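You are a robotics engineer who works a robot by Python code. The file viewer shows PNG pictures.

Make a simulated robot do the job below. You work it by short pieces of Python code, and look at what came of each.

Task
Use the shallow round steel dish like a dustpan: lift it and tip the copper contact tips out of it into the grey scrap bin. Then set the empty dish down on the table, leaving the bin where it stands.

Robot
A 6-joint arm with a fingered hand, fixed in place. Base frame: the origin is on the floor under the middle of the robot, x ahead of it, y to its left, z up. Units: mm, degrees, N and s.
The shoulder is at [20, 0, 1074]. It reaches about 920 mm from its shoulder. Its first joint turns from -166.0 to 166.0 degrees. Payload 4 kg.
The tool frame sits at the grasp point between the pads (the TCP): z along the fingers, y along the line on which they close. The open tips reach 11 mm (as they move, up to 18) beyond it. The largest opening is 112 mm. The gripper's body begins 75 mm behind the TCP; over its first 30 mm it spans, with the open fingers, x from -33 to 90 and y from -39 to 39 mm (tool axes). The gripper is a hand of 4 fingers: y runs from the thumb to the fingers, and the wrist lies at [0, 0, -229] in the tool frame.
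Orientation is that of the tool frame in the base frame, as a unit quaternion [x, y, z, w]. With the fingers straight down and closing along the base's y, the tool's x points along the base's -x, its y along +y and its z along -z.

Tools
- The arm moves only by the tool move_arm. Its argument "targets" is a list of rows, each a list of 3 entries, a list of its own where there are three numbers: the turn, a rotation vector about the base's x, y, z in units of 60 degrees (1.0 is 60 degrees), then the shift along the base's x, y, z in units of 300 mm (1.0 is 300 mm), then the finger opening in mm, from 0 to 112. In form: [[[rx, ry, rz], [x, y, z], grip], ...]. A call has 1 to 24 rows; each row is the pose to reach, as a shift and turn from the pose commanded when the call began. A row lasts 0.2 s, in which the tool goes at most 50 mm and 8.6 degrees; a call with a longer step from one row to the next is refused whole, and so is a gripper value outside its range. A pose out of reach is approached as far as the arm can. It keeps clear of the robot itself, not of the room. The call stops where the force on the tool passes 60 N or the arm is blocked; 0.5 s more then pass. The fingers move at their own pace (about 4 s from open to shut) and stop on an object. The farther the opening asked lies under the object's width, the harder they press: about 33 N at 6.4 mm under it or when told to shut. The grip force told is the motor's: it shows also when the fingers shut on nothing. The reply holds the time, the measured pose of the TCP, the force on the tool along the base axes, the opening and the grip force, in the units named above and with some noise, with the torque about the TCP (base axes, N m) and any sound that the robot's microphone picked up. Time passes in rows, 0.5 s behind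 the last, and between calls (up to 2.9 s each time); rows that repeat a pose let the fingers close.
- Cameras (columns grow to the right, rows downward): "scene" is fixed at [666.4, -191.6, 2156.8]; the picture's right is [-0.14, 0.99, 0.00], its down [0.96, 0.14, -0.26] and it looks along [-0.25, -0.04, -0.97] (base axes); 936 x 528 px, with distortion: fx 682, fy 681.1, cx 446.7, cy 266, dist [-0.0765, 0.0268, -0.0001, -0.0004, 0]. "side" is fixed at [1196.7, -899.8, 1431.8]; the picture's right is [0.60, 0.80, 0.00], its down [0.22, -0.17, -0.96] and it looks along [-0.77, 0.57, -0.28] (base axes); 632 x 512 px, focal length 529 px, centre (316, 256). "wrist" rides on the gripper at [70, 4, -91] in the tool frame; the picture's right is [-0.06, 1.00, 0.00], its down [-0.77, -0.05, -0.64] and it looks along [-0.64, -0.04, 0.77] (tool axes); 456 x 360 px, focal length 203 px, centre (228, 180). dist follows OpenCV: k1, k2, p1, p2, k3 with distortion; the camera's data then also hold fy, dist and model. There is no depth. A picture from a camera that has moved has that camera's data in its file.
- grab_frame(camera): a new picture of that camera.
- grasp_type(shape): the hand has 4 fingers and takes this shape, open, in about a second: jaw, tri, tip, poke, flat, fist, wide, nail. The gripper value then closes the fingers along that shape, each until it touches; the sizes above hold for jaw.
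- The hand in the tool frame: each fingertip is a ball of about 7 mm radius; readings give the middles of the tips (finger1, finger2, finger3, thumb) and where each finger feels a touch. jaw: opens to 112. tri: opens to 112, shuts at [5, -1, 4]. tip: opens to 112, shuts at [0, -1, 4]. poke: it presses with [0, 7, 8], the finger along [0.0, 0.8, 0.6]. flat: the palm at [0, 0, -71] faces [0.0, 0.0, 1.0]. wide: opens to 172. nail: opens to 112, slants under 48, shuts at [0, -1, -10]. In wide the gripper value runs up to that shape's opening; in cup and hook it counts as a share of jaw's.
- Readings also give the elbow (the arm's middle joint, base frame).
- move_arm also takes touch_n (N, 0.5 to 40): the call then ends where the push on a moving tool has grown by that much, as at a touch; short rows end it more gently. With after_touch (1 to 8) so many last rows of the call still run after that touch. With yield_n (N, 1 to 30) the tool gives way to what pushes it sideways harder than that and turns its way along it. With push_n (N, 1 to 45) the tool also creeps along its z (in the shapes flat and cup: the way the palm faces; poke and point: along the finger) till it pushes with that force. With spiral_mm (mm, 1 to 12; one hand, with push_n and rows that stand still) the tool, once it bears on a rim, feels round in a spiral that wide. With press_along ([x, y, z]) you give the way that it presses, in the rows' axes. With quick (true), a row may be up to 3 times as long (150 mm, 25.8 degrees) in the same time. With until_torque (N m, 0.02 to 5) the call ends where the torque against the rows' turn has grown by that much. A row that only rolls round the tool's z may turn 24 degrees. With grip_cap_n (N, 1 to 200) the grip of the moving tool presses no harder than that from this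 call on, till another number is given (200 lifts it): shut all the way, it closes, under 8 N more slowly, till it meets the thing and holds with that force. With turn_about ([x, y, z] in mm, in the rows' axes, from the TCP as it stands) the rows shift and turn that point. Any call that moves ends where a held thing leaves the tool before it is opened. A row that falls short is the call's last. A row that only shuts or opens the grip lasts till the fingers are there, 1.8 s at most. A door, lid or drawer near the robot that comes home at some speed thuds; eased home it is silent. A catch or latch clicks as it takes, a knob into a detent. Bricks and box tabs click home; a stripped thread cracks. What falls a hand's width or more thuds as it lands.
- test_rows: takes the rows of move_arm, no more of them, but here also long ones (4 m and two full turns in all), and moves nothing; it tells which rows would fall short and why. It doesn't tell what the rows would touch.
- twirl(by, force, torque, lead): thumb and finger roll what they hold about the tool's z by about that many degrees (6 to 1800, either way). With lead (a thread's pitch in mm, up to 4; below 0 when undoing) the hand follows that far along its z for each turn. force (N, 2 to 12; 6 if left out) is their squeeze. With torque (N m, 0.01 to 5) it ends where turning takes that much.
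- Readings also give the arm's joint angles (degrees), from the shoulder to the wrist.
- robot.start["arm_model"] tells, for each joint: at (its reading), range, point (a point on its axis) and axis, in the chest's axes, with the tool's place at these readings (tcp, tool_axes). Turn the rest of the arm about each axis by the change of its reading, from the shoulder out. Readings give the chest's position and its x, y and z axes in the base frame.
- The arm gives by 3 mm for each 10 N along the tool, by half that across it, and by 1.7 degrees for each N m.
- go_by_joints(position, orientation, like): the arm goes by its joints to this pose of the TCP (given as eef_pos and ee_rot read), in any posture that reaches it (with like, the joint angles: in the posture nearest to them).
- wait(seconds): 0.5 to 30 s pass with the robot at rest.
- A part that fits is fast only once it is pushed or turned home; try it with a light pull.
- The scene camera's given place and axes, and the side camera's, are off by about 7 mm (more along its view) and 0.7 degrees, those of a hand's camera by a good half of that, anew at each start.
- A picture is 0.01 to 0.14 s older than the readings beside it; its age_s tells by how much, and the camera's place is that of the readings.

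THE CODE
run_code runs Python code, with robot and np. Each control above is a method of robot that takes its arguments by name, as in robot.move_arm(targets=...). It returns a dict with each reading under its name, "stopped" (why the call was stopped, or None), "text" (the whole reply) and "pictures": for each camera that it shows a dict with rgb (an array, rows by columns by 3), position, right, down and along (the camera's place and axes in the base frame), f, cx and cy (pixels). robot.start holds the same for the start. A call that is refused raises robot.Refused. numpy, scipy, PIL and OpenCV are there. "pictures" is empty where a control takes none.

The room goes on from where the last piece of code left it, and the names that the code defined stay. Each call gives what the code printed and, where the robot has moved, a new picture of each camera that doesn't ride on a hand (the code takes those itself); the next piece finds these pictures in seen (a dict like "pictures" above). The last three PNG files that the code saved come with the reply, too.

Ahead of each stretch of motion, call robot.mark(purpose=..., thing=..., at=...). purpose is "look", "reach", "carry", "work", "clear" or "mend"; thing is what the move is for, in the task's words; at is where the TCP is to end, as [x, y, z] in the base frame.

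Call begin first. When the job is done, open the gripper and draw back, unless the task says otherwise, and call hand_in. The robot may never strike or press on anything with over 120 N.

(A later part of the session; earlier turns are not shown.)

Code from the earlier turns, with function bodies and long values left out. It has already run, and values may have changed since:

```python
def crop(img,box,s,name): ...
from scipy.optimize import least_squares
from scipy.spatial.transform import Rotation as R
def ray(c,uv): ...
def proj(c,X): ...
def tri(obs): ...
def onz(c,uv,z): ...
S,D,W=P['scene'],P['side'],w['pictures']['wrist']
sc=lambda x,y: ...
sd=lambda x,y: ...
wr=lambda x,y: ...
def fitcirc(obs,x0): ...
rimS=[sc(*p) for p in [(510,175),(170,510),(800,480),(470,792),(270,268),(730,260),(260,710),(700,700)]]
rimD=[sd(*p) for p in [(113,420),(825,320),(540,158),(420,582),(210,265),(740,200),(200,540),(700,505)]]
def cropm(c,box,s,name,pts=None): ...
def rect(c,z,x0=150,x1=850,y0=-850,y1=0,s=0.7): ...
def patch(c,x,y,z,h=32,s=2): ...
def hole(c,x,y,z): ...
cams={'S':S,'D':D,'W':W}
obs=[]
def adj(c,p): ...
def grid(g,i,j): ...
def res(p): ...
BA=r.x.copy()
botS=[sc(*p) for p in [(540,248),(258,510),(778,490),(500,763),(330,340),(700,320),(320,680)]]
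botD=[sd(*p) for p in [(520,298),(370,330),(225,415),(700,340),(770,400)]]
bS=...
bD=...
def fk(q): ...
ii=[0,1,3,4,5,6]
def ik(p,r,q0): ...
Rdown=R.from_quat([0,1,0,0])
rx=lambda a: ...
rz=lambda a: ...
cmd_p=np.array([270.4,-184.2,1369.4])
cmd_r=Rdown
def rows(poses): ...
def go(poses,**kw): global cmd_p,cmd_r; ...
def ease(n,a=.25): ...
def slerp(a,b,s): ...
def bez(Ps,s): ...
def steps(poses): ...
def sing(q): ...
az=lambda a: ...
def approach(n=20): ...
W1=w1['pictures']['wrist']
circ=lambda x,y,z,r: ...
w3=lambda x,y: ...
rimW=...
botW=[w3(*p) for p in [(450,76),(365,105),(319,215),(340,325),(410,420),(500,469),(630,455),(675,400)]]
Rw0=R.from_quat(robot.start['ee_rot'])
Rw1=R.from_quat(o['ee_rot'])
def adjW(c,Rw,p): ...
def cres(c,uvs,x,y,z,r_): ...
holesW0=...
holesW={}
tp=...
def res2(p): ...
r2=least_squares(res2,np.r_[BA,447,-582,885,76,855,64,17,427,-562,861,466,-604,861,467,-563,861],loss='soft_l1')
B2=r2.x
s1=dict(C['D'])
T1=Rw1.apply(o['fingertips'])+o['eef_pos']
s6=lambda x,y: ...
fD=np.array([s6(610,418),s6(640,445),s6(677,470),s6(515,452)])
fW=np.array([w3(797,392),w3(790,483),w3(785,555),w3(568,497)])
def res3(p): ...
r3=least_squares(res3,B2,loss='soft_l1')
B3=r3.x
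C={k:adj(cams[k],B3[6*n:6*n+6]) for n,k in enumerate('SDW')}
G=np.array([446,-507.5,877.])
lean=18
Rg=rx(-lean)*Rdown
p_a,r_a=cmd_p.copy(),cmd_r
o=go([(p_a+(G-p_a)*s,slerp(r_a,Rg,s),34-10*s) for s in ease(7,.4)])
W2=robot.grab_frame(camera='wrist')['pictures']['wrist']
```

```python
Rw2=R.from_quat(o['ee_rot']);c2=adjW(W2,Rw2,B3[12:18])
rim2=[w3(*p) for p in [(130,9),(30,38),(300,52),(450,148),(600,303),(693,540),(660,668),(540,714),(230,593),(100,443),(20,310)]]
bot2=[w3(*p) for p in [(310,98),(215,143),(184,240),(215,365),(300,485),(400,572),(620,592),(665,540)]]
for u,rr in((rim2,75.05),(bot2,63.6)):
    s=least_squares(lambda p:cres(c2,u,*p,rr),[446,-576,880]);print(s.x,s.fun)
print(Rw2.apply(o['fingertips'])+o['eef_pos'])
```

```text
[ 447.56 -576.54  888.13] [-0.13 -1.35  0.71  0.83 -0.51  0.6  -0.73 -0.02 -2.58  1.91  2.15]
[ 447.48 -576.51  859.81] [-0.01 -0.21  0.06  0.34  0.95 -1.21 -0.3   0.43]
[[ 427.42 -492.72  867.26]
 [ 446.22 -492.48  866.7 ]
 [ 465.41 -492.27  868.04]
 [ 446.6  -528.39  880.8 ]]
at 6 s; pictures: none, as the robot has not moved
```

```python
G=cmd_p+[1,0,-2]
o=go([(G,Rg,18),(G,Rg,0)])
W3=robot.grab_frame(camera='wrist')['pictures']['wrist']
cropm(W3,(0,0,456,360),3,'a.png')
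cropm(robot.grab_frame(camera='side')['pictures']['side'],(140,330,300,490),6,'b.png')
```

```text
t: 7.9
eef_pos: [446.9, -507.6, 874.4]
ee_rot: [0.0, 0.988, -0.154, 0.001]
contact_force: [0.5, -0.9, -0.4]
wrist_torque: [0.0, 0.02, 0.02]
finger_gap: 0.8
grasp_force: 32.9
shape: jaw
fingertips: [[20.0, 2.7, 3.3], [0.6, 6.2, 4.5], [-19.3, 1.8, 2.3], [0.9, -6.3, 1.3]]
touch: [[19.0, -0.9, 2.5], [0.1, 2.2, 4.3], [-17.6, -1.5, 2.1], [-0.1, -1.3, 1.0]]
joint angles: [43.7, 58.8, 0.0, 68.4, 16.4, 39.2, -145.6]
elbow: [273.8, -244.8, 1244.8]
joints allow a turn about the tool's z of: [310.0, -20.0]
chest position: [0.7, 0.2, 1073.5]
chest axes: [[1.0, 0.0, 0.0], [0.0, 1.0, 0.0], [0.0, 0.0, 1.0]]
at 8 s; pictures: scene, side, a.png, b.png
```

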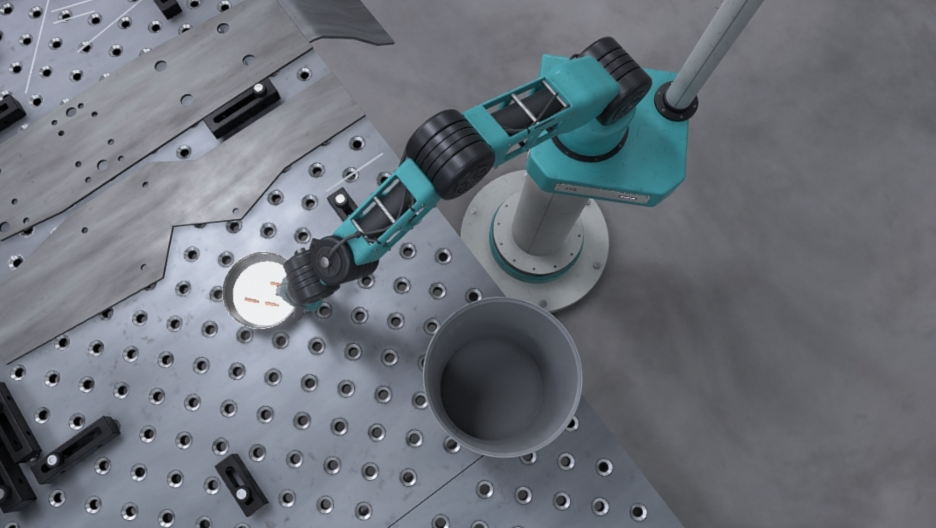

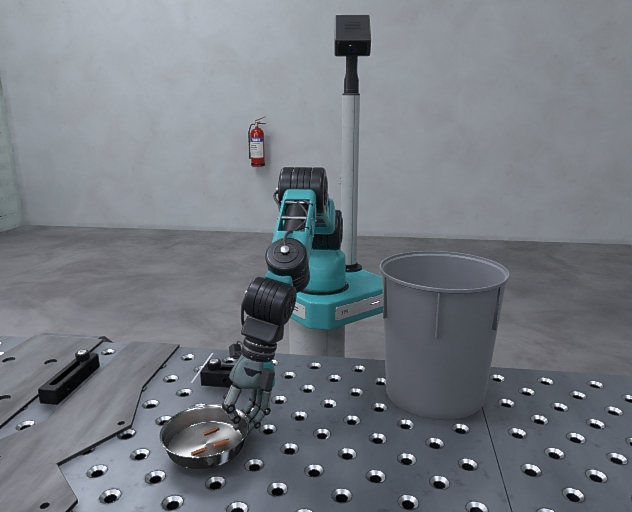

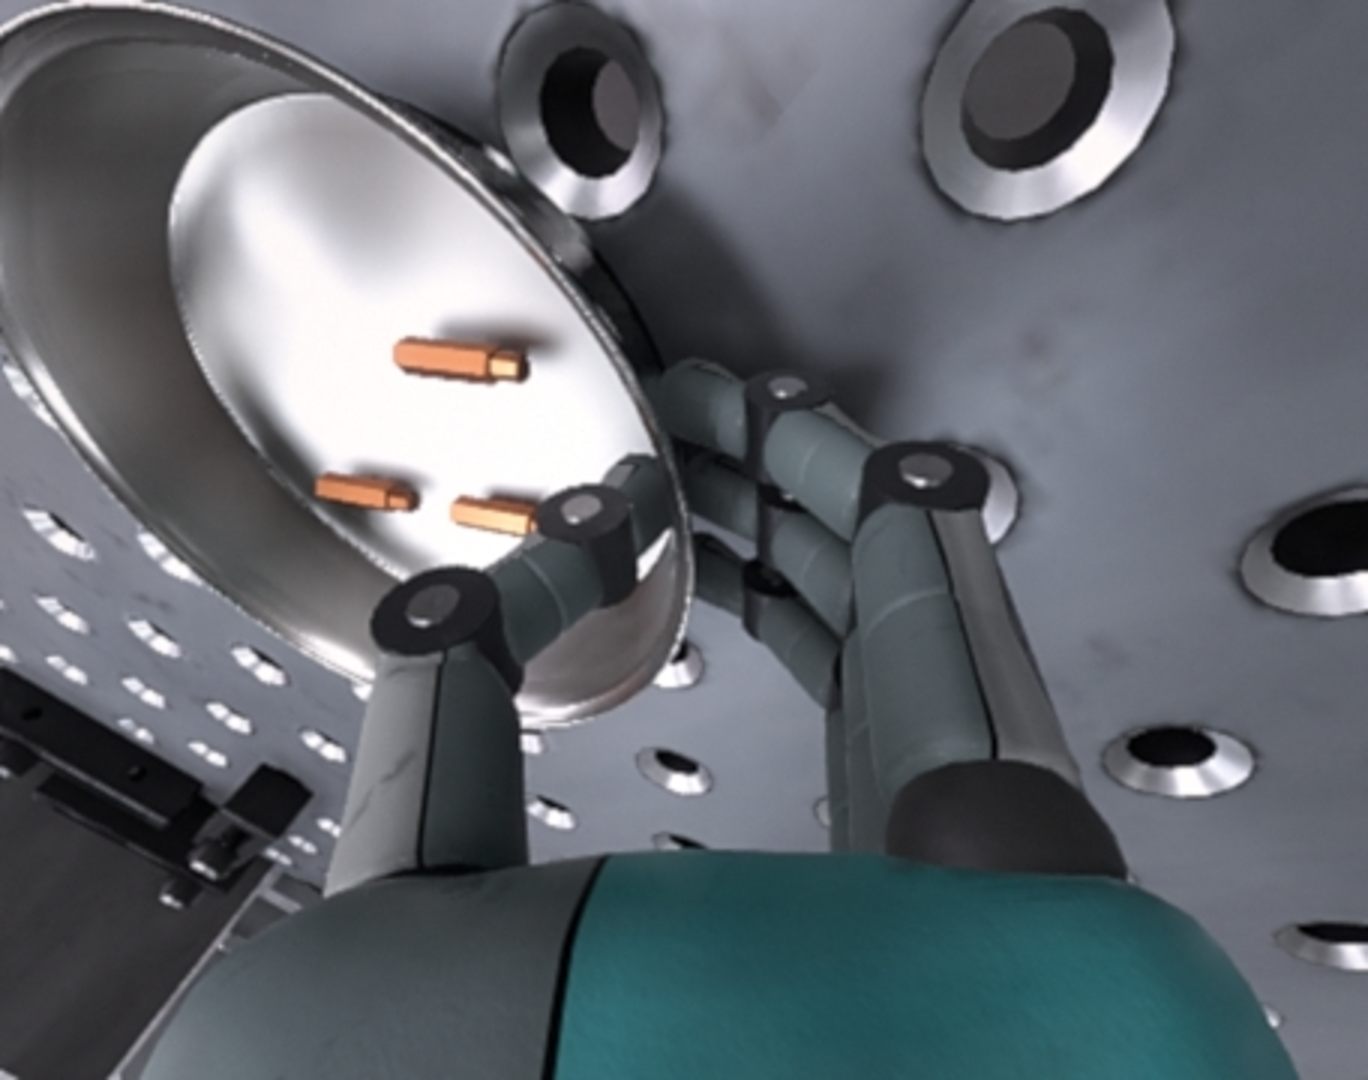

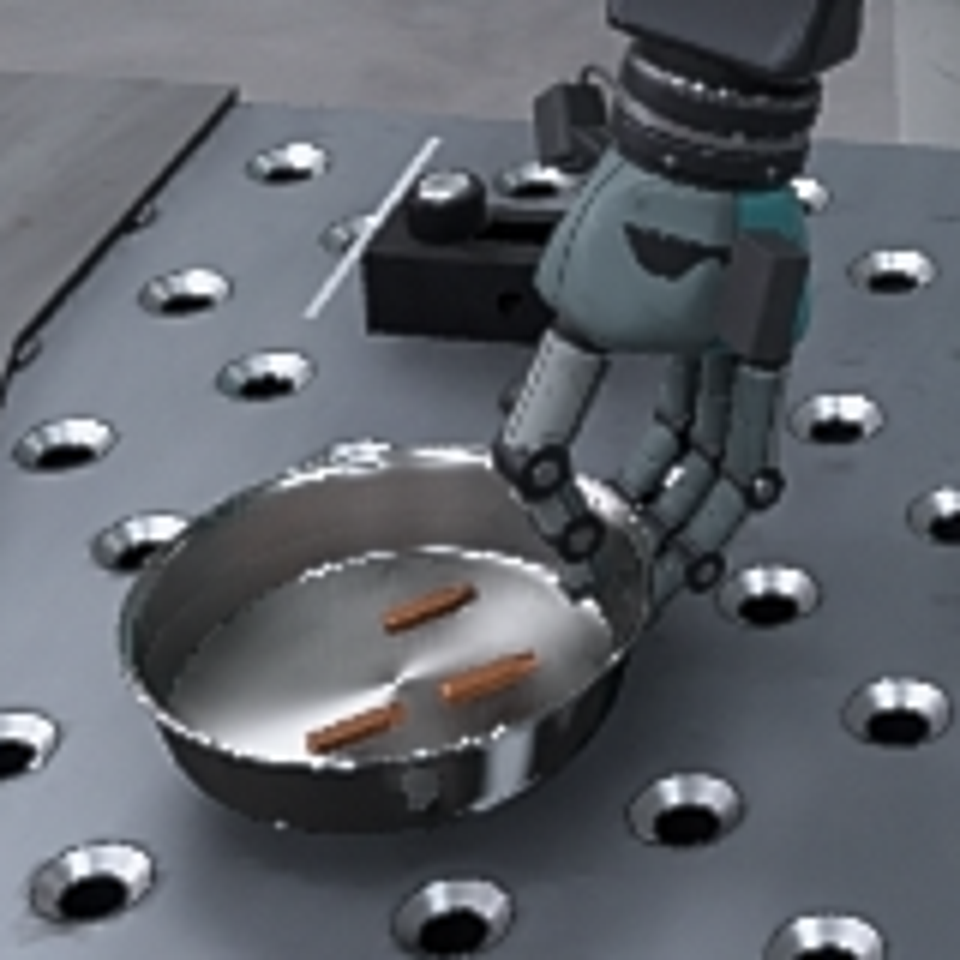

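```python
robot.mark(purpose='carry',thing='shallow round steel dish with the copper contact tips',at=[590,-70,1210])
o=go([(G+np.array([0,0,70])*s,Rg,0) for s in ease(7,.5)])
W4=robot.grab_frame(camera='wrist')['pictures']['wrist']
cropm(W4,(0,0,456,360),3,'a.png')
cropm(robot.grab_frame(camera='side')['pictures']['side'],(140,310,300,470),6,'b.png')
```

```text
t: 9.6
eef_pos: [447.8, -507.7, 946.2]
ee_rot: [0.0, 0.988, -0.156, 0.002]
contact_force: [0.9, -0.2, -2.7]
wrist_torque: [0.23, -0.03, 0.03]
finger_gap: 0.7
grasp_force: 33.0
shape: jaw
fingertips: [[20.0, 2.7, 3.3], [-0.3, 6.4, 2.7], [-19.3, 1.8, 2.3], [0.9, -6.3, 1.3]]
touch: [[17.3, 0.2, 6.0], [0.3, 2.6, 4.8], [-16.3, -1.3, 7.1], [0.2, -2.1, 0.9]]
joint angles: [43.3, 53.2, 0.0, 66.2, 18.8, 46.5, -148.5]
elbow: [264.3, -229.4, 1277.5]
joints allow a turn about the tool's z of: [320.0, -20.0]
chest position: [0.7, 0.1, 1073.5]
chest axes: [[1.0, 0.0, 0.0], [0.0, 1.0, 0.0001], [0.0, -0.0001, 1.0]]
at 10 s; pictures: scene, side, a.png, b.png
```

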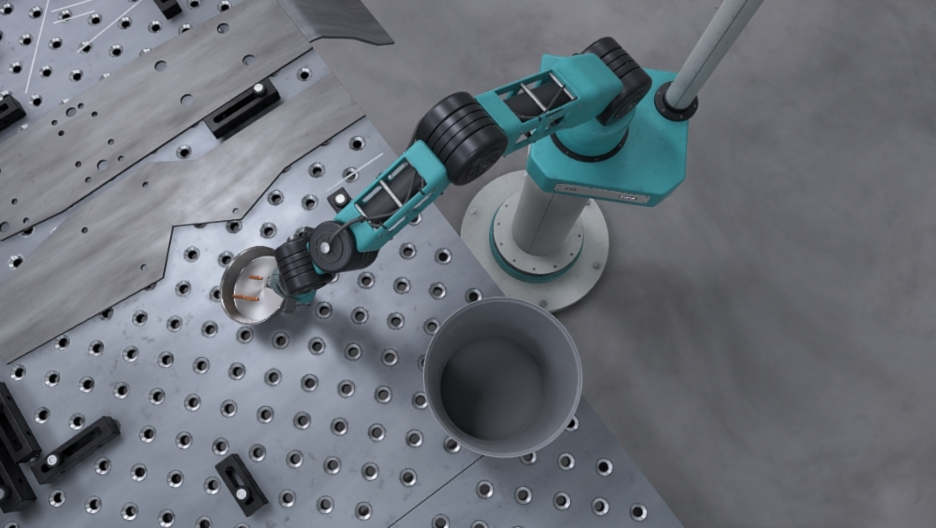

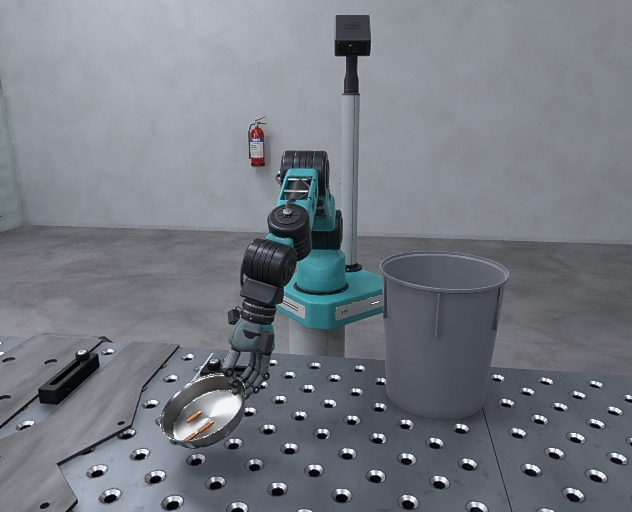

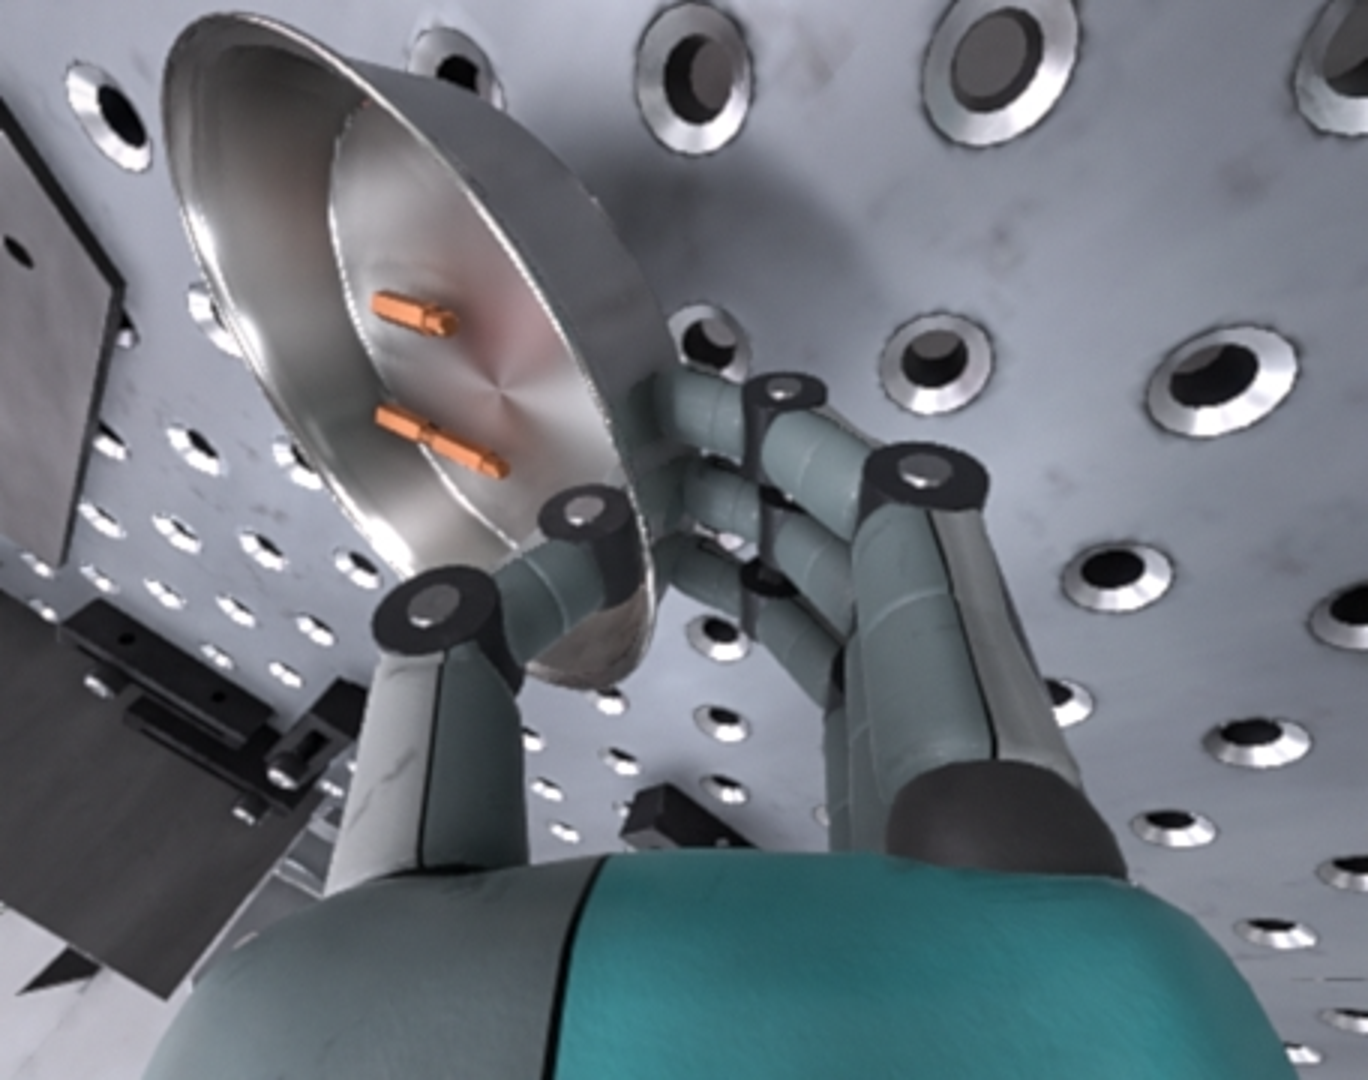

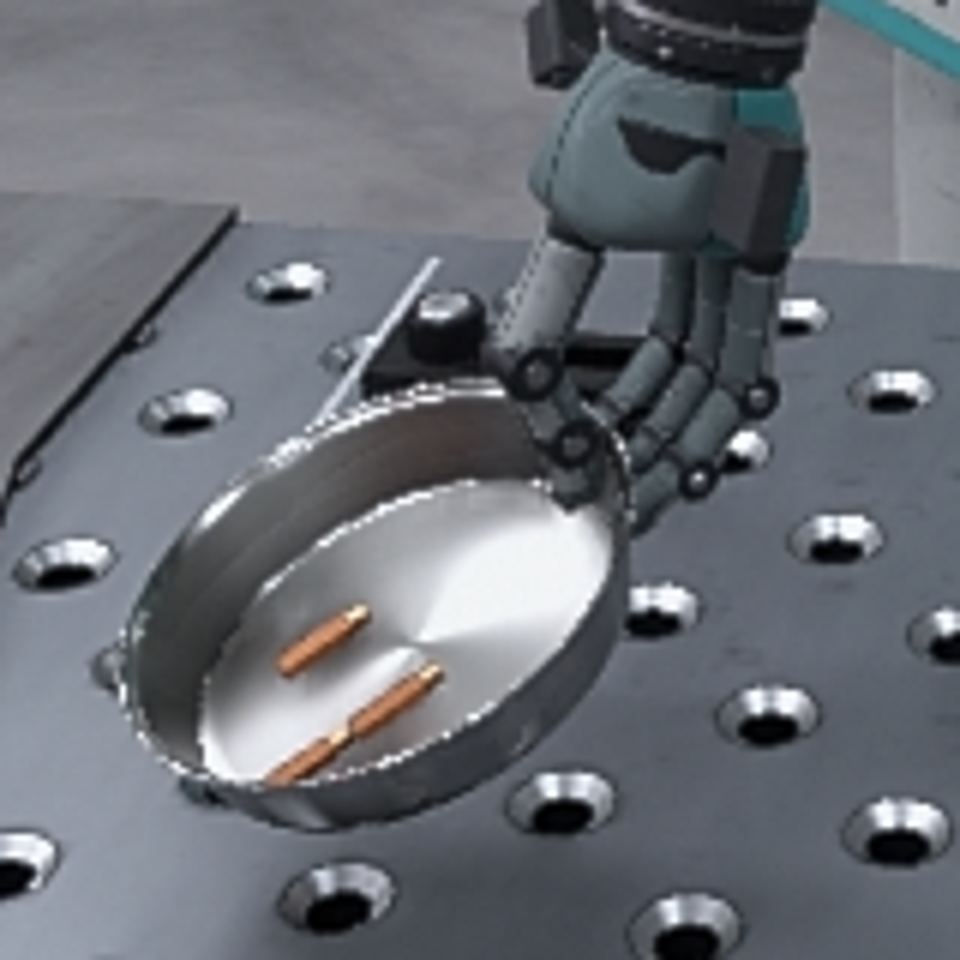

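```python
def cres3(c,uvs,cen,n,r_):
    e1=np.cross(n,[1,0,0.1]);e1/=np.linalg.norm(e1);e2=np.cross(n,e1)
    a=np.linspace(0,2*np.pi,721);q=proj(c,cen+r_*(np.outer(np.cos(a),e1)+np.outer(np.sin(a),e2)))
    out=[]
    for u in uvs:
        k=min(719,np.argmin(np.linalg.norm(q-u,axis=1)));T=q[k+1]-q[k];T/=np.linalg.norm(T);e=u-q[k];out.append(e[0]*T[1]-e[1]*T[0])
    return np.array(out)
def fitdish(views,cen,n0):
    def f(p):
        n=p[3:]/np.linalg.norm(p[3:]);o_=[[np.linalg.norm(p[3:])-1]]
        for c,a,b in views:o_+=[cres3(c,a,p[:3],n,75.05),cres3(c,b,p[:3]-28.8*n,n,63.6)]
        return np.concatenate(o_)
    s=least_squares(f,np.r_[cen,n0],loss='soft_l1');return s.x[:3],s.x[3:]/np.linalg.norm(s.x[3:]),np.std(s.fun)
Rw4=R.from_quat(o['ee_rot']);c4=adjW(W4,Rw4,B3[12:18])
rim4=[w3(*p) for p in [(230,13),(163,90),(180,210),(245,365),(330,503),(640,660),(655,590),(610,410),(520,255),(420,135),(320,48)]]
bot4=[w3(*p) for p in [(350,115),(330,200),(348,300),(385,395),(450,490),(510,543)]]
rim4D=[s6(*p) for p in [(118,670),(165,550),(280,447),(470,382),(632,490),(560,635),(420,750),(270,792),(160,755)]]
bot4D=[s6(*p) for p in [(203,700),(265,590),(370,515),(490,482)]]
cen,n,e=fitdish([(c4,rim4,bot4),(C['D'],rim4D,bot4D)],[447,-575,930],[0,-.4,.9]);print(cen,n,e,np.degrees(np.arccos(n[2])))
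cen,n,e=fitdish([(c4,rim4,bot4)],[447,-575,930],[0,-.4,.9]);print(cen,n,e,np.degrees(np.arccos(n[2])))
print('lowest',cen[2]-29.8*n[2]-64.5*np.hypot(*n[:2]))
cen_t=Rw4.inv().apply(cen-o['eef_pos']);n_t=Rw4.inv().apply(n);print(cen_t,n_t)
W5=robot.grab_frame(camera='wrist');print(W5['text']);W5=W5['pictures']['wrist']
cropm(W5,(0,0,456,360),3,'a.png')
cropm(W5,(150,100,290,240),7,'b.png')
```

```text
[ 448.6  -576.29  937.95] [ 0.01 -0.33  0.94] 3.869359880583869 19.1233327025444
[ 448.44 -576.93  937.5 ] [ 0.01 -0.33  0.95] 0.6583840410303596 19.01382074206956
lowest 888.3135450091223
[ -0.56 -63.18  29.61] [-0.02 -0.6  -0.8 ]
taken
at 10 s; pictures: a.png, b.png
```

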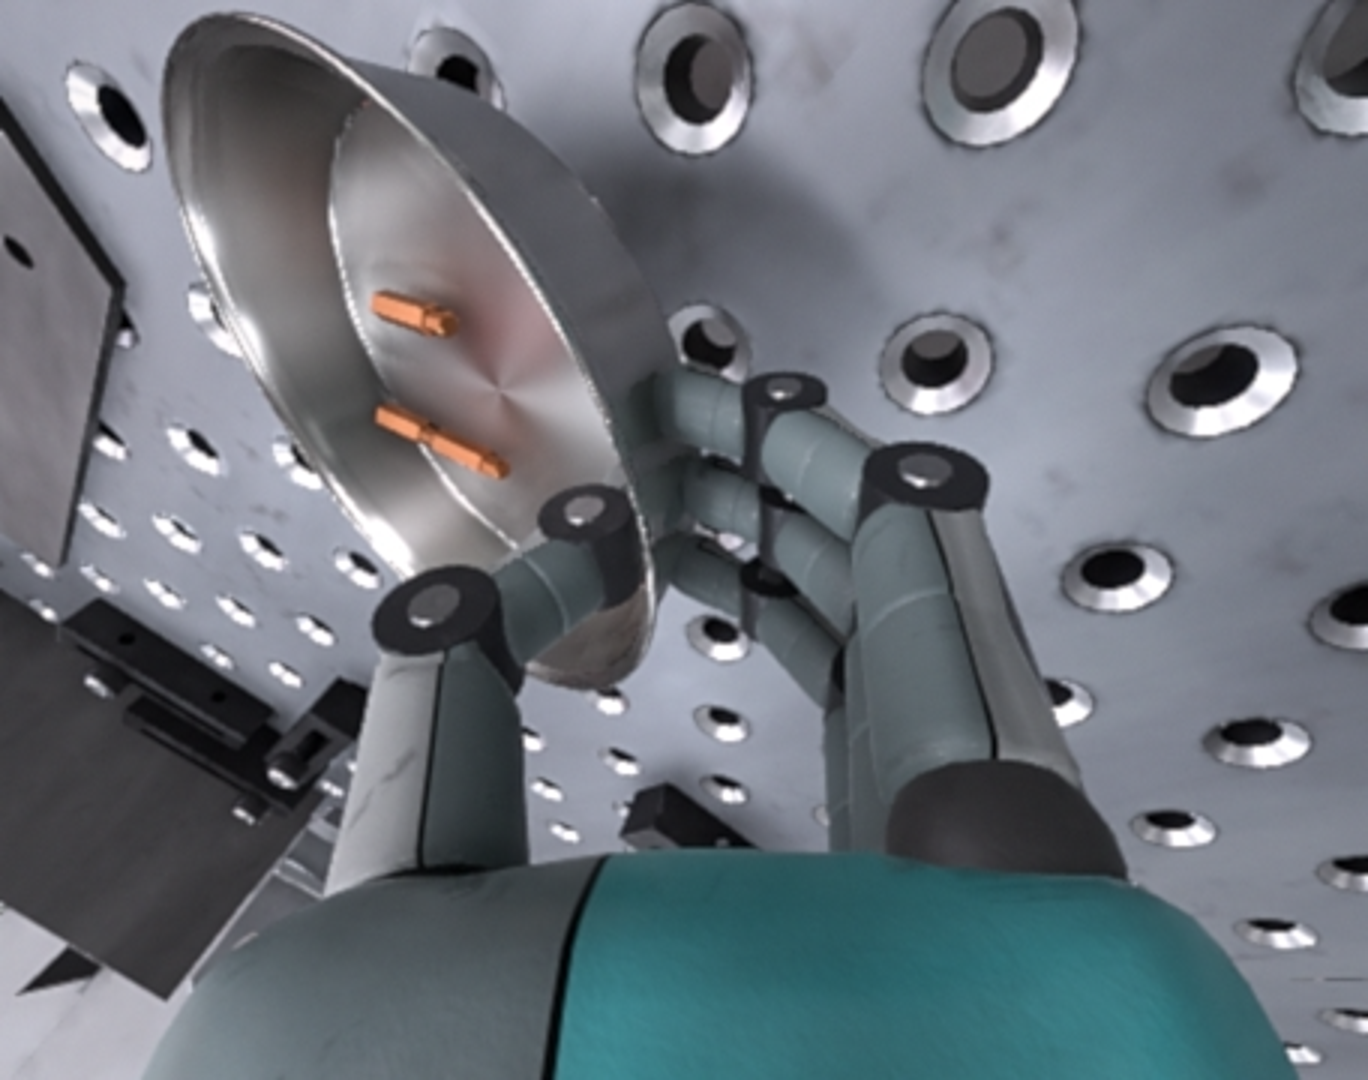

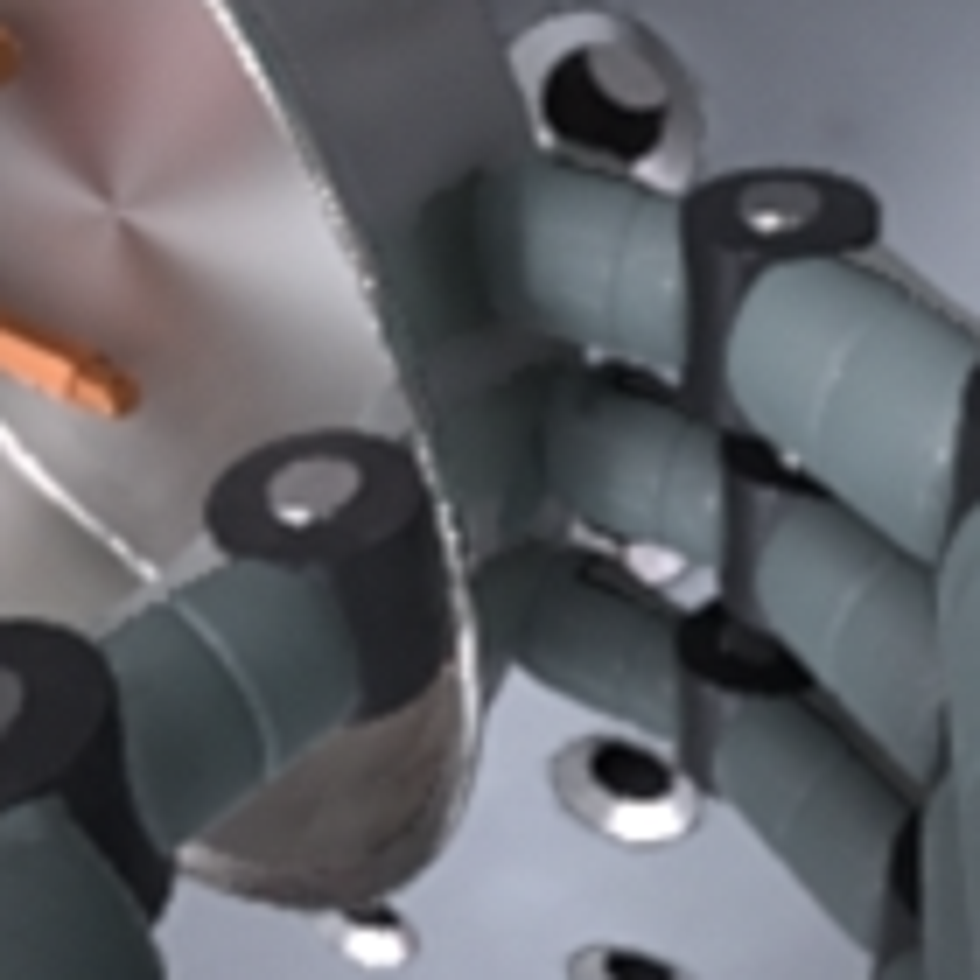

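```python
from scipy.interpolate import PchipInterpolator as PC
BC=np.array([559,-117.5,1117.]);SH=np.array([20.5,0,0])
def inplane(p,phi,j7):
    a=np.degrees(np.arctan2(p[1],p[0]-SH[0]))
    return rz(a)*R.from_euler('y',-phi,degrees=True)*rz(-90-j7)*Rdown
def dishpts(ct,nt):
    e1=np.cross(nt,[1,0,0]);e1/=np.linalg.norm(e1);e2=np.cross(nt,e1);a=np.linspace(0,2*np.pi,73)
    cc=np.outer(np.cos(a),e1)+np.outer(np.sin(a),e2)
    return np.r_[ct+76*cc,ct-30*nt+65*cc,ct-42*nt+52*cc]
hand=np.array([[x,y,z] for z,hx0,hx1,hy in((0,-28,28,20),(-30,-30,30,50),(-60,-33,33,50),(-75,-45,90,42),(-110,-55,90,42),(-150,-45,60,42),(-190,-50,50,50),(-229,-55,55,55),(-280,-55,55,55)) for x in np.linspace(hx0,hx1,5) for y in np.linspace(-hy,hy,5)],float)
def binclear(X):
    rr=np.hypot(X[:,0]-BC[0],X[:,1]-BC[1]);dz=np.maximum(0,X[:,2]-BC[2]);dr=np.maximum(0,np.abs(rr-116)-5)
    return np.hypot(dr,dz).min()
def report(poses,q0,ct,nt):
    qq=np.array(q0,float);DP=dishpts(ct,nt)
    for p,r_,g in poses:
        qq,e=ik(p,r_,qq);X=r_.apply(DP)+p;nn=r_.apply(nt);L=X[:73][np.argmin(X[:73,2])]
        print(p.round(0),qq[ii].round(0),'e%.1f det%.2f th%.0f lat%.2f'%(e,sing(qq),np.degrees(np.arccos(nn[2])),r_.apply([1,0,0])[2]),'lip',(L-BC).round(0),'low%.0f clr %.0f %.0f'%(X[:,2].min(),binclear(X),binclear(r_.apply(hand)+p)))
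    return qq
far_t=cen_t+75*np.cross([1,0,0],n_t)/np.linalg.norm(np.cross([1,0,0],n_t))*(-1 if np.cross([1,0,0],n_t)[1]>0 else 1);print(far_t)
def pose_far(F,phi,j7,ft):
    p=F.copy()
    for _ in range(20):r_=inplane(p,phi,j7);p=F-r_.apply(ft)
    return p,r_
# keys: phi, j7, far-lip offset from the bin's rim centre
K=np.array([[20,-135,5,-55,45],[21,-100,-15,-45,32],[27,-62,-22,-22,16],[42,-32,-12,-5,-2],[63,-16,2,0,-14],[86,-10,10,-2,-18]],float)
fK=PC(np.linspace(0,1,len(K)),K)
def pour(s):
    k=fK(s);return pose_far(BC+k[2:],k[0],k[1],far_t)
pB,rB=pour(0)
Cy=[(bez([cmd_p,cmd_p+[0,0,230],pB+[-20,-300,60],pB],s),slerp(cmd_r,rB,s),0) for s in ease(22,.3)]
print(steps(Cy));qB=report(Cy,o['joint angles'],cen_t,n_t)
Po=[(*pour(s),0) for s in ease(24,.12)]
print(steps(Cy+Po));report(Po,qB,cen_t,n_t)
print(robot.test_rows(targets=rows(Cy[1::2]+Po[1::2]))['text'])
```

```text
[  -0.56 -123.12   74.69]
(np.float64(44.742853991596384), np.float64(2.650514499976517))
[ 447. -507.  948.] [  43.   53.   66.   19.   47. -149.] e0.0 det-1.37 th19 lat-0.00 lip [-104. -531. -202.] low883 clr 279 155
[ 447. -507.  958.] [  43.   52.   66.   19.   48. -150.] e0.0 det-1.34 th19 lat-0.00 lip [-109. -531. -192.] low893 clr 279 158
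[ 447. -507.  975.] [  44.   51.   65.   18.   49. -151.] e0.0 det-1.28 th19 lat-0.01 lip [-107. -530. -176.] low909 clr 278 163
[ 447. -505.  997.] [  44.   49.   65.   18.   51. -152.] e0.0 det-1.20 th20 lat-0.02 lip [-103. -528. -155.] low930 clr 276 172
[ 447. -501. 1023.] [  44.   47.   64.   17.   54. -154.] e0.0 det-1.10 th20 lat-0.03 lip [ -99. -524. -129.] low956 clr 272 182
[ 447. -494. 1054.] [  44.   44.   63.   16.   57. -156.] e0.0 det-0.98 th20 lat-0.04 lip [-100. -517. -100.] low986 clr 264 189
[ 448. -483. 1086.] [  44.   42.   62.   15.   61. -157.] e0.0 det-0.86 th21 lat-0.05 lip [ -93. -505.  -68.] low1018 clr 252 188
[ 448. -468. 1116.] [  44.   39.   62.   13.   63. -157.] e0.0 det-0.77 th21 lat-0.07 lip [ -92. -489.  -40.] low1047 clr 236 182
[ 449. -450. 1142.] [  43.   36.   63.   11.   66. -157.] e0.0 det-0.70 th22 lat-0.08 lip [ -85. -469.  -15.] low1072 clr 217 172
[ 450. -427. 1164.] [  43.   32.   64.    8.   67. -156.] e0.0 det-0.65 th22 lat-0.10 lip [ -84. -446.    6.] low1094 clr 195 160
[ 451. -401. 1182.] [  42.   29.   67.    4.   68. -154.] e0.0 det-0.63 th23 lat-0.12 lip [ -77. -418.   24.] low1112 clr 173 149
[ 453. -372. 1197.] [  40.   26.   70.    1.   68. -152.] e0.0 det-0.62 th23 lat-0.13 lip [ -76. -387.   38.] low1126 clr 149 139
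[ 455. -338. 1209.] [  38.   22.   74.   -1.   67. -150.] e0.0 det-0.63 th23 lat-0.15 lip [ -67. -352.   49.] low1137 clr 122 127
[ 457. -300. 1216.] [  36.   18.   78.   -3.   66. -147.] e0.0 det-0.64 th24 lat-0.17 lip [ -59. -312.   56.] low1144 clr 95 113
[ 459. -259. 1220.] [  32.   15.   82.   -4.   65. -145.] e0.0 det-0.67 th24 lat-0.18 lip [ -57. -269.   59.] low1148 clr 72 105
[ 462. -214. 1220.] [  27.   12.   87.   -4.   63. -143.] e0.0 det-0.70 th25 lat-0.20 lip [ -49. -222.   59.] low1148 clr 51 99
[ 464. -173. 1218.] [  23.    9.   91.   -4.   61. -141.] e0.0 det-0.73 th25 lat-0.21 lip [ -48. -180.   56.] low1145 clr 33 92
[ 466. -138. 1214.] [  18.    8.   94.   -3.   59. -139.] e0.0 det-0.76 th25 lat-0.22 lip [ -41. -143.   52.] low1141 clr 24 86
[ 468. -109. 1209.] [  14.    7.   96.   -2.   58. -137.] e0.0 det-0.78 th26 lat-0.23 lip [ -36. -113.   47.] low1137 clr 25 81
[ 470.  -88. 1206.] [  11.    6.   97.   -1.   57. -136.] e0.0 det-0.80 th26 lat-0.24 lip [-33. -90.  43.] low1133 clr 29 77
[ 471.  -75. 1203.] [   9.    6.   98.   -0.   56. -135.] e0.0 det-0.82 th26 lat-0.24 lip [-31. -76.  41.] low1130 clr 31 75
[ 471.  -70. 1202.] [   9.    6.   99.    0.   56. -135.] e0.0 det-0.82 th26 lat-0.24 lip [-30. -72.  40.] low1129 clr 32 74
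(np.float64(44.742853991596384), np.float64(9.183779931720343))
[ 472.  -69. 1203.] [   9.    6.   98.    0.   56. -134.] e0.0 det-0.82 th26 lat-0.25 lip [-31. -71.  39.] low1129 clr 31 74
[ 474.  -64. 1203.] [   8.    6.   98.    0.   56. -129.] e0.0 det-0.82 th28 lat-0.26 lip [-42. -69.  37.] low1128 clr 30 75
[ 480.  -56. 1205.] [   7.    7.   97.    0.   56. -122.] e0.0 det-0.82 th30 lat-0.29 lip [-48. -62.  34.] low1126 clr 29 76
[ 488.  -48. 1207.] [   6.    8.   96.    0.   56. -114.] e0.0 det-0.83 th33 lat-0.32 lip [-54. -54.  30.] low1125 clr 29 78
[ 498.  -42. 1209.] [   5.    9.   94.    0.   57. -106.] e0.0 det-0.83 th36 lat-0.34 lip [-58. -46.  26.] low1123 clr 29 81
[ 511.  -36. 1212.] [  4.  10.  91.   0.  57. -97.] e0.0 det-0.83 th39 lat-0.36 lip [-60. -36.  22.] low1122 clr 30 84
[ 524.  -32. 1215.] [  4.  12.  89.   0.  57. -88.] e0.0 det-0.84 th42 lat-0.38 lip [-61. -25.  19.] low1121 clr 31 88
[ 538.  -29. 1218.] [  3.  13.  87.   0.  57. -79.] e0.0 det-0.87 th46 lat-0.39 lip [-55. -16.  15.] low1119 clr 32 91
[ 551.  -29. 1222.] [  3.  14.  85.   0.  55. -69.] e0.0 det-0.90 th50 lat-0.40 lip [-53.  -5.  11.] low1117 clr 32 94
[ 562.  -32. 1226.] [  3.  15.  84.   0.  54. -61.] e0.0 det-0.93 th54 lat-0.40 lip [-50.   5.   7.] low1116 clr 32 96
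[ 571.  -37. 1230.] [  4.  15.  85.   0.  51. -53.] e0.0 det-1.00 th59 lat-0.40 lip [-41.   8.   3.] low1114 clr 33 99
[ 578.  -44. 1233.] [  5.  14.  86.   0.  46. -45.] e0.0 det-1.08 th64 lat-0.39 lip [-35.  15.  -1.] low1113 clr 33 102
[ 582.  -52. 1237.] [  5.  13.  89.   0.  41. -38.] e0.0 det-1.17 th69 lat-0.38 lip [-28.  21.  -4.] low1112 clr 33 105
[ 581.  -59. 1240.] [  6.  11.  93.   0.  35. -33.] e0.0 det-1.25 th74 lat-0.36 lip [-20.  19.  -8.] low1109 clr 33 108
[ 578.  -66. 1242.] [  7.   9.  97.   0.  28. -28.] e0.0 det-1.30 th80 lat-0.33 lip [-15.  22. -10.] low1107 clr 33 110
[ 573.  -72. 1243.] [  7.   7. 103.   0.  19. -23.] e0.0 det-1.31 th85 lat-0.31 lip [ -9.  24. -13.] low1104 clr 33 107
[ 566.  -77. 1243.] [  8.   5. 109.   0.  11. -20.] e0.0 det-1.27 th91 lat-0.28 lip [ -3.  19. -15.] low1102 clr 33 102
[ 557.  -81. 1243.] [  9.   3. 115.   0.   1. -17.] e0.0 det-1.18 th97 lat-0.25 lip [  1.  19. -17.] low1100 clr 33 96
[ 547.  -83. 1241.] [  9.   2. 120.   0.  -9. -15.] e0.0 det-1.04 th102 lat-0.23 lip [  4.  19. -18.] low1099 clr 33 89
[ 536.  -85. 1238.] [  9.   1. 126.   0. -19. -13.] e0.0 det-0.87 th108 lat-0.21 lip [  7.  19. -19.] low1098 clr 33 81
[ 525.  -86. 1234.] [ 10.   1. 132.   0. -30. -11.] e0.0 det-0.67 th113 lat-0.19 lip [  9.  12. -20.] low1097 clr 33 73
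[ 516.  -87. 1229.] [ 10.   2. 137.   0. -40. -10.] e0.0 det-0.49 th118 lat-0.18 lip [ 11.  12. -20.] low1097 clr 32 64
[ 510.  -86. 1226.] [ 10.   2. 139.   0. -47. -10.] e0.0 det-0.38 th121 lat-0.17 lip [ 12.  11. -20.] low1097 clr 32 59
[ 508.  -86. 1225.] [ 10.   3. 140.   0. -49. -10.] e0.0 det-0.34 th122 lat-0.17 lip [ 12.  11. -20.] low1097 clr 32 57
every row is in reach
fingertips at the last pose, as now bent (base frame): [[514.0, -68.0, 1225.0], [512.0, -86.0, 1232.0], [507.0, -104.0, 1231.0], [509.0, -87.0, 1220.0]]
at 10 s; pictures: scene, side
```

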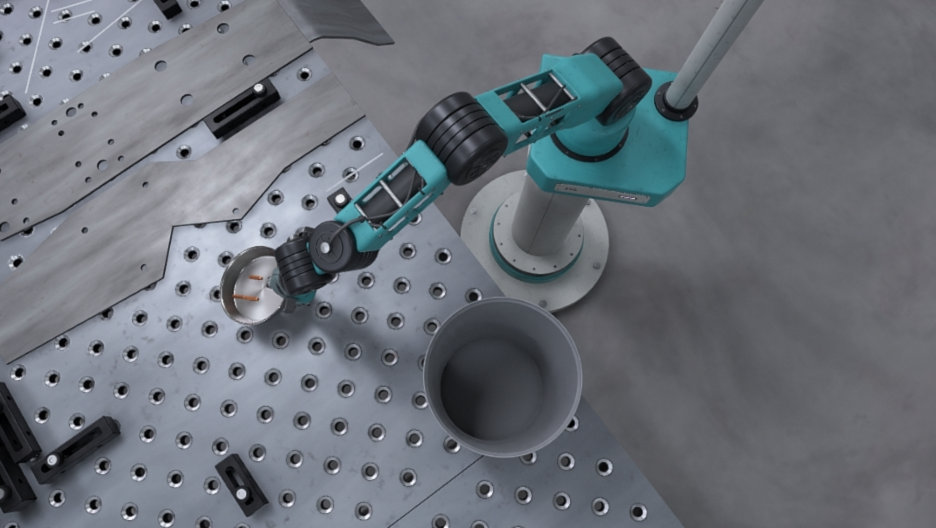

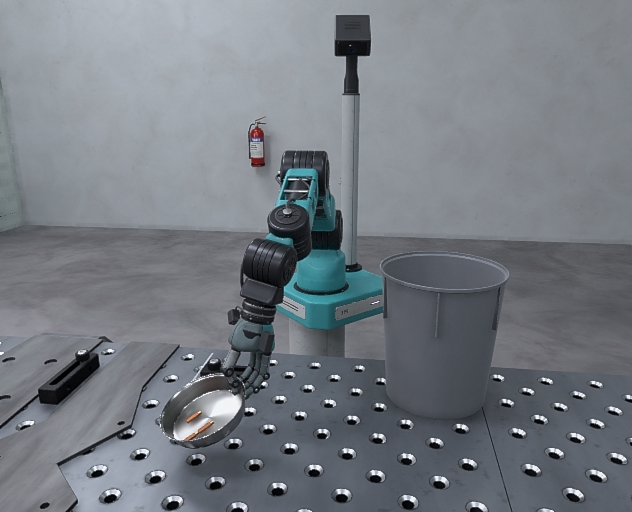

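```python
K=np.array([[21,-120,10,-55,65],[23,-90,-5,-42,46],[28,-58,-15,-24,22],[42,-32,-10,-12,0],[63,-16,2,-8,-14],[86,-10,10,-8,-18]],float)
fK=PC(np.linspace(0,1,len(K)),K)
pB,rB=pour(0)
pL=cmd_p.copy()
Cy=[(bez([cmd_p,cmd_p+[0,0,250],pB+[-20,-300,70],pB],s),slerp(cmd_r,rB,s),0) for s in ease(24,.3)]
print(steps(Cy));qB=report(Cy,o['joint angles'],cen_t,n_t)
assert steps(Cy)[0]<50
robot.mark(purpose='carry',thing='shallow round steel dish with the copper contact tips',at=[float(v) for v in pB])
o=go(Cy)
W5=robot.grab_frame(camera='wrist')['pictures']['wrist']
cropm(W5,(0,0,456,360),3,'a.png')
```

```text
(np.float64(41.389219231656995), np.float64(1.9274857013448559))
[ 447. -507.  948.] [  43.   53.   66.   19.   47. -149.] e0.0 det-1.37 th19 lat-0.00 lip [-111. -531. -202.] low883 clr 279 155
[ 447. -507.  957.] [  43.   52.   66.   19.   48. -149.] e0.0 det-1.34 th19 lat-0.00 lip [-110. -531. -193.] low892 clr 279 158
[ 447. -507.  972.] [  44.   51.   65.   19.   49. -150.] e0.0 det-1.28 th19 lat-0.01 lip [-109. -530. -179.] low906 clr 279 163
[ 447. -506.  993.] [  44.   50.   64.   18.   51. -151.] e0.0 det-1.20 th20 lat-0.02 lip [-106. -529. -159.] low926 clr 277 172
[ 448. -503. 1018.] [  44.   48.   63.   18.   54. -152.] e0.0 det-1.09 th20 lat-0.03 lip [-103. -525. -135.] low951 clr 274 182
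[ 449. -498. 1047.] [  44.   46.   61.   17.   58. -153.] e0.0 det-0.96 th21 lat-0.04 lip [-105. -520. -107.] low979 clr 268 192
[ 450. -489. 1079.] [  44.   43.   60.   17.   62. -154.] e0.0 det-0.81 th21 lat-0.06 lip [-100. -511.  -77.] low1010 clr 259 192
[ 453. -477. 1111.] [  44.   41.   58.   16.   65. -155.] e0.0 det-0.67 th22 lat-0.08 lip [-100. -498.  -46.] low1041 clr 246 187
[ 455. -461. 1140.] [  43.   39.   57.   14.   69. -154.] e0.0 det-0.56 th22 lat-0.10 lip [ -93. -481.  -18.] low1069 clr 229 180
[ 458. -442. 1166.] [  42.   36.   57.   12.   71. -153.] e0.0 det-0.47 th23 lat-0.11 lip [ -92. -461.    6.] low1094 clr 212 171
[ 461. -420. 1188.] [  42.   34.   57.    9.   73. -150.] e0.0 det-0.42 th24 lat-0.13 lip [ -85. -439.   27.] low1115 clr 194 163
[ 465. -395. 1207.] [  40.   31.   59.    5.   74. -147.] e0.0 det-0.39 th25 lat-0.15 lip [ -83. -412.   45.] low1134 clr 176 157
[ 468. -366. 1223.] [  39.   28.   61.    1.   75. -143.] e0.0 det-0.37 th25 lat-0.17 lip [ -75. -383.   59.] low1148 clr 156 153
[ 472. -335. 1235.] [  37.   25.   64.   -3.   75. -139.] e0.0 det-0.38 th26 lat-0.19 lip [ -74. -350.   70.] low1160 clr 136 144
[ 476. -300. 1244.] [  35.   22.   67.   -5.   74. -135.] e0.0 det-0.40 th27 lat-0.21 lip [ -65. -314.   78.] low1168 clr 118 137
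[ 480. -262. 1249.] [  32.   19.   71.   -7.   72. -132.] e0.0 det-0.43 th28 lat-0.23 lip [ -57. -275.   82.] low1173 clr 104 131
[ 484. -221. 1251.] [  27.   16.   76.   -7.   70. -129.] e0.0 det-0.48 th28 lat-0.25 lip [ -55. -232.   82.] low1174 clr 86 125
[ 488. -181. 1249.] [  23.   13.   80.   -6.   68. -127.] e0.0 det-0.54 th29 lat-0.26 lip [ -48. -191.   80.] low1172 clr 64 121
[ 491. -145. 1246.] [  19.   11.   83.   -4.   66. -125.] e0.0 det-0.59 th30 lat-0.28 lip [ -41. -154.   75.] low1168 clr 51 118
[ 493. -114. 1241.] [  15.   10.   86.   -3.   64. -123.] e0.0 det-0.64 th30 lat-0.29 lip [ -43. -122.   70.] low1163 clr 50 113
[ 495.  -90. 1237.] [  11.    9.   88.   -2.   62. -122.] e0.0 det-0.68 th30 lat-0.30 lip [-39. -97.  65.] low1158 clr 52 108
[ 496.  -72. 1233.] [   9.    9.   89.   -1.   61. -121.] e0.0 det-0.71 th31 lat-0.31 lip [-36. -78.  61.] low1154 clr 56 104
[ 497.  -61. 1230.] [   7.    9.   90.   -0.   61. -120.] e0.0 det-0.72 th31 lat-0.31 lip [-35. -67.  58.] low1152 clr 57 101
[ 497.  -57. 1229.] [   7.    9.   90.    0.   60. -120.] e0.0 det-0.73 th31 lat-0.31 lip [-34. -63.  57.] low1151 clr 58 100
t: 14.8
eef_pos: [498.1, -56.9, 1229.8]
ee_rot: [-0.197, 0.963, -0.06, 0.172]
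contact_force: [-0.2, 0.2, -2.6]
wrist_torque: [0.15, 0.11, -0.01]
finger_gap: 0.2
grasp_force: 33.4
shape: jaw
fingertips: [[20.0, 2.7, 3.3], [-0.3, 6.4, 2.7], [-18.0, 1.1, 2.2], [0.3, -7.1, 2.3]]
touch: [[17.5, 0.2, 7.2], [0.4, 1.7, 5.7], [-17.4, -1.5, 6.9], [0.9, -1.2, 1.3]]
joint angles: [6.4, 8.7, 0.0, 90.1, 0.8, 60.3, -120.3]
elbow: [115.8, -11.8, 1453.3]
joints allow a turn about the tool's z of: [290.0, -50.0]
chest position: [0.7, 0.2, 1073.5]
chest axes: [[1.0, 0.0, -0.0001], [0.0, 1.0, 0.0], [0.0001, 0.0, 1.0]]
at 15 s; pictures: scene, side, a.png
```

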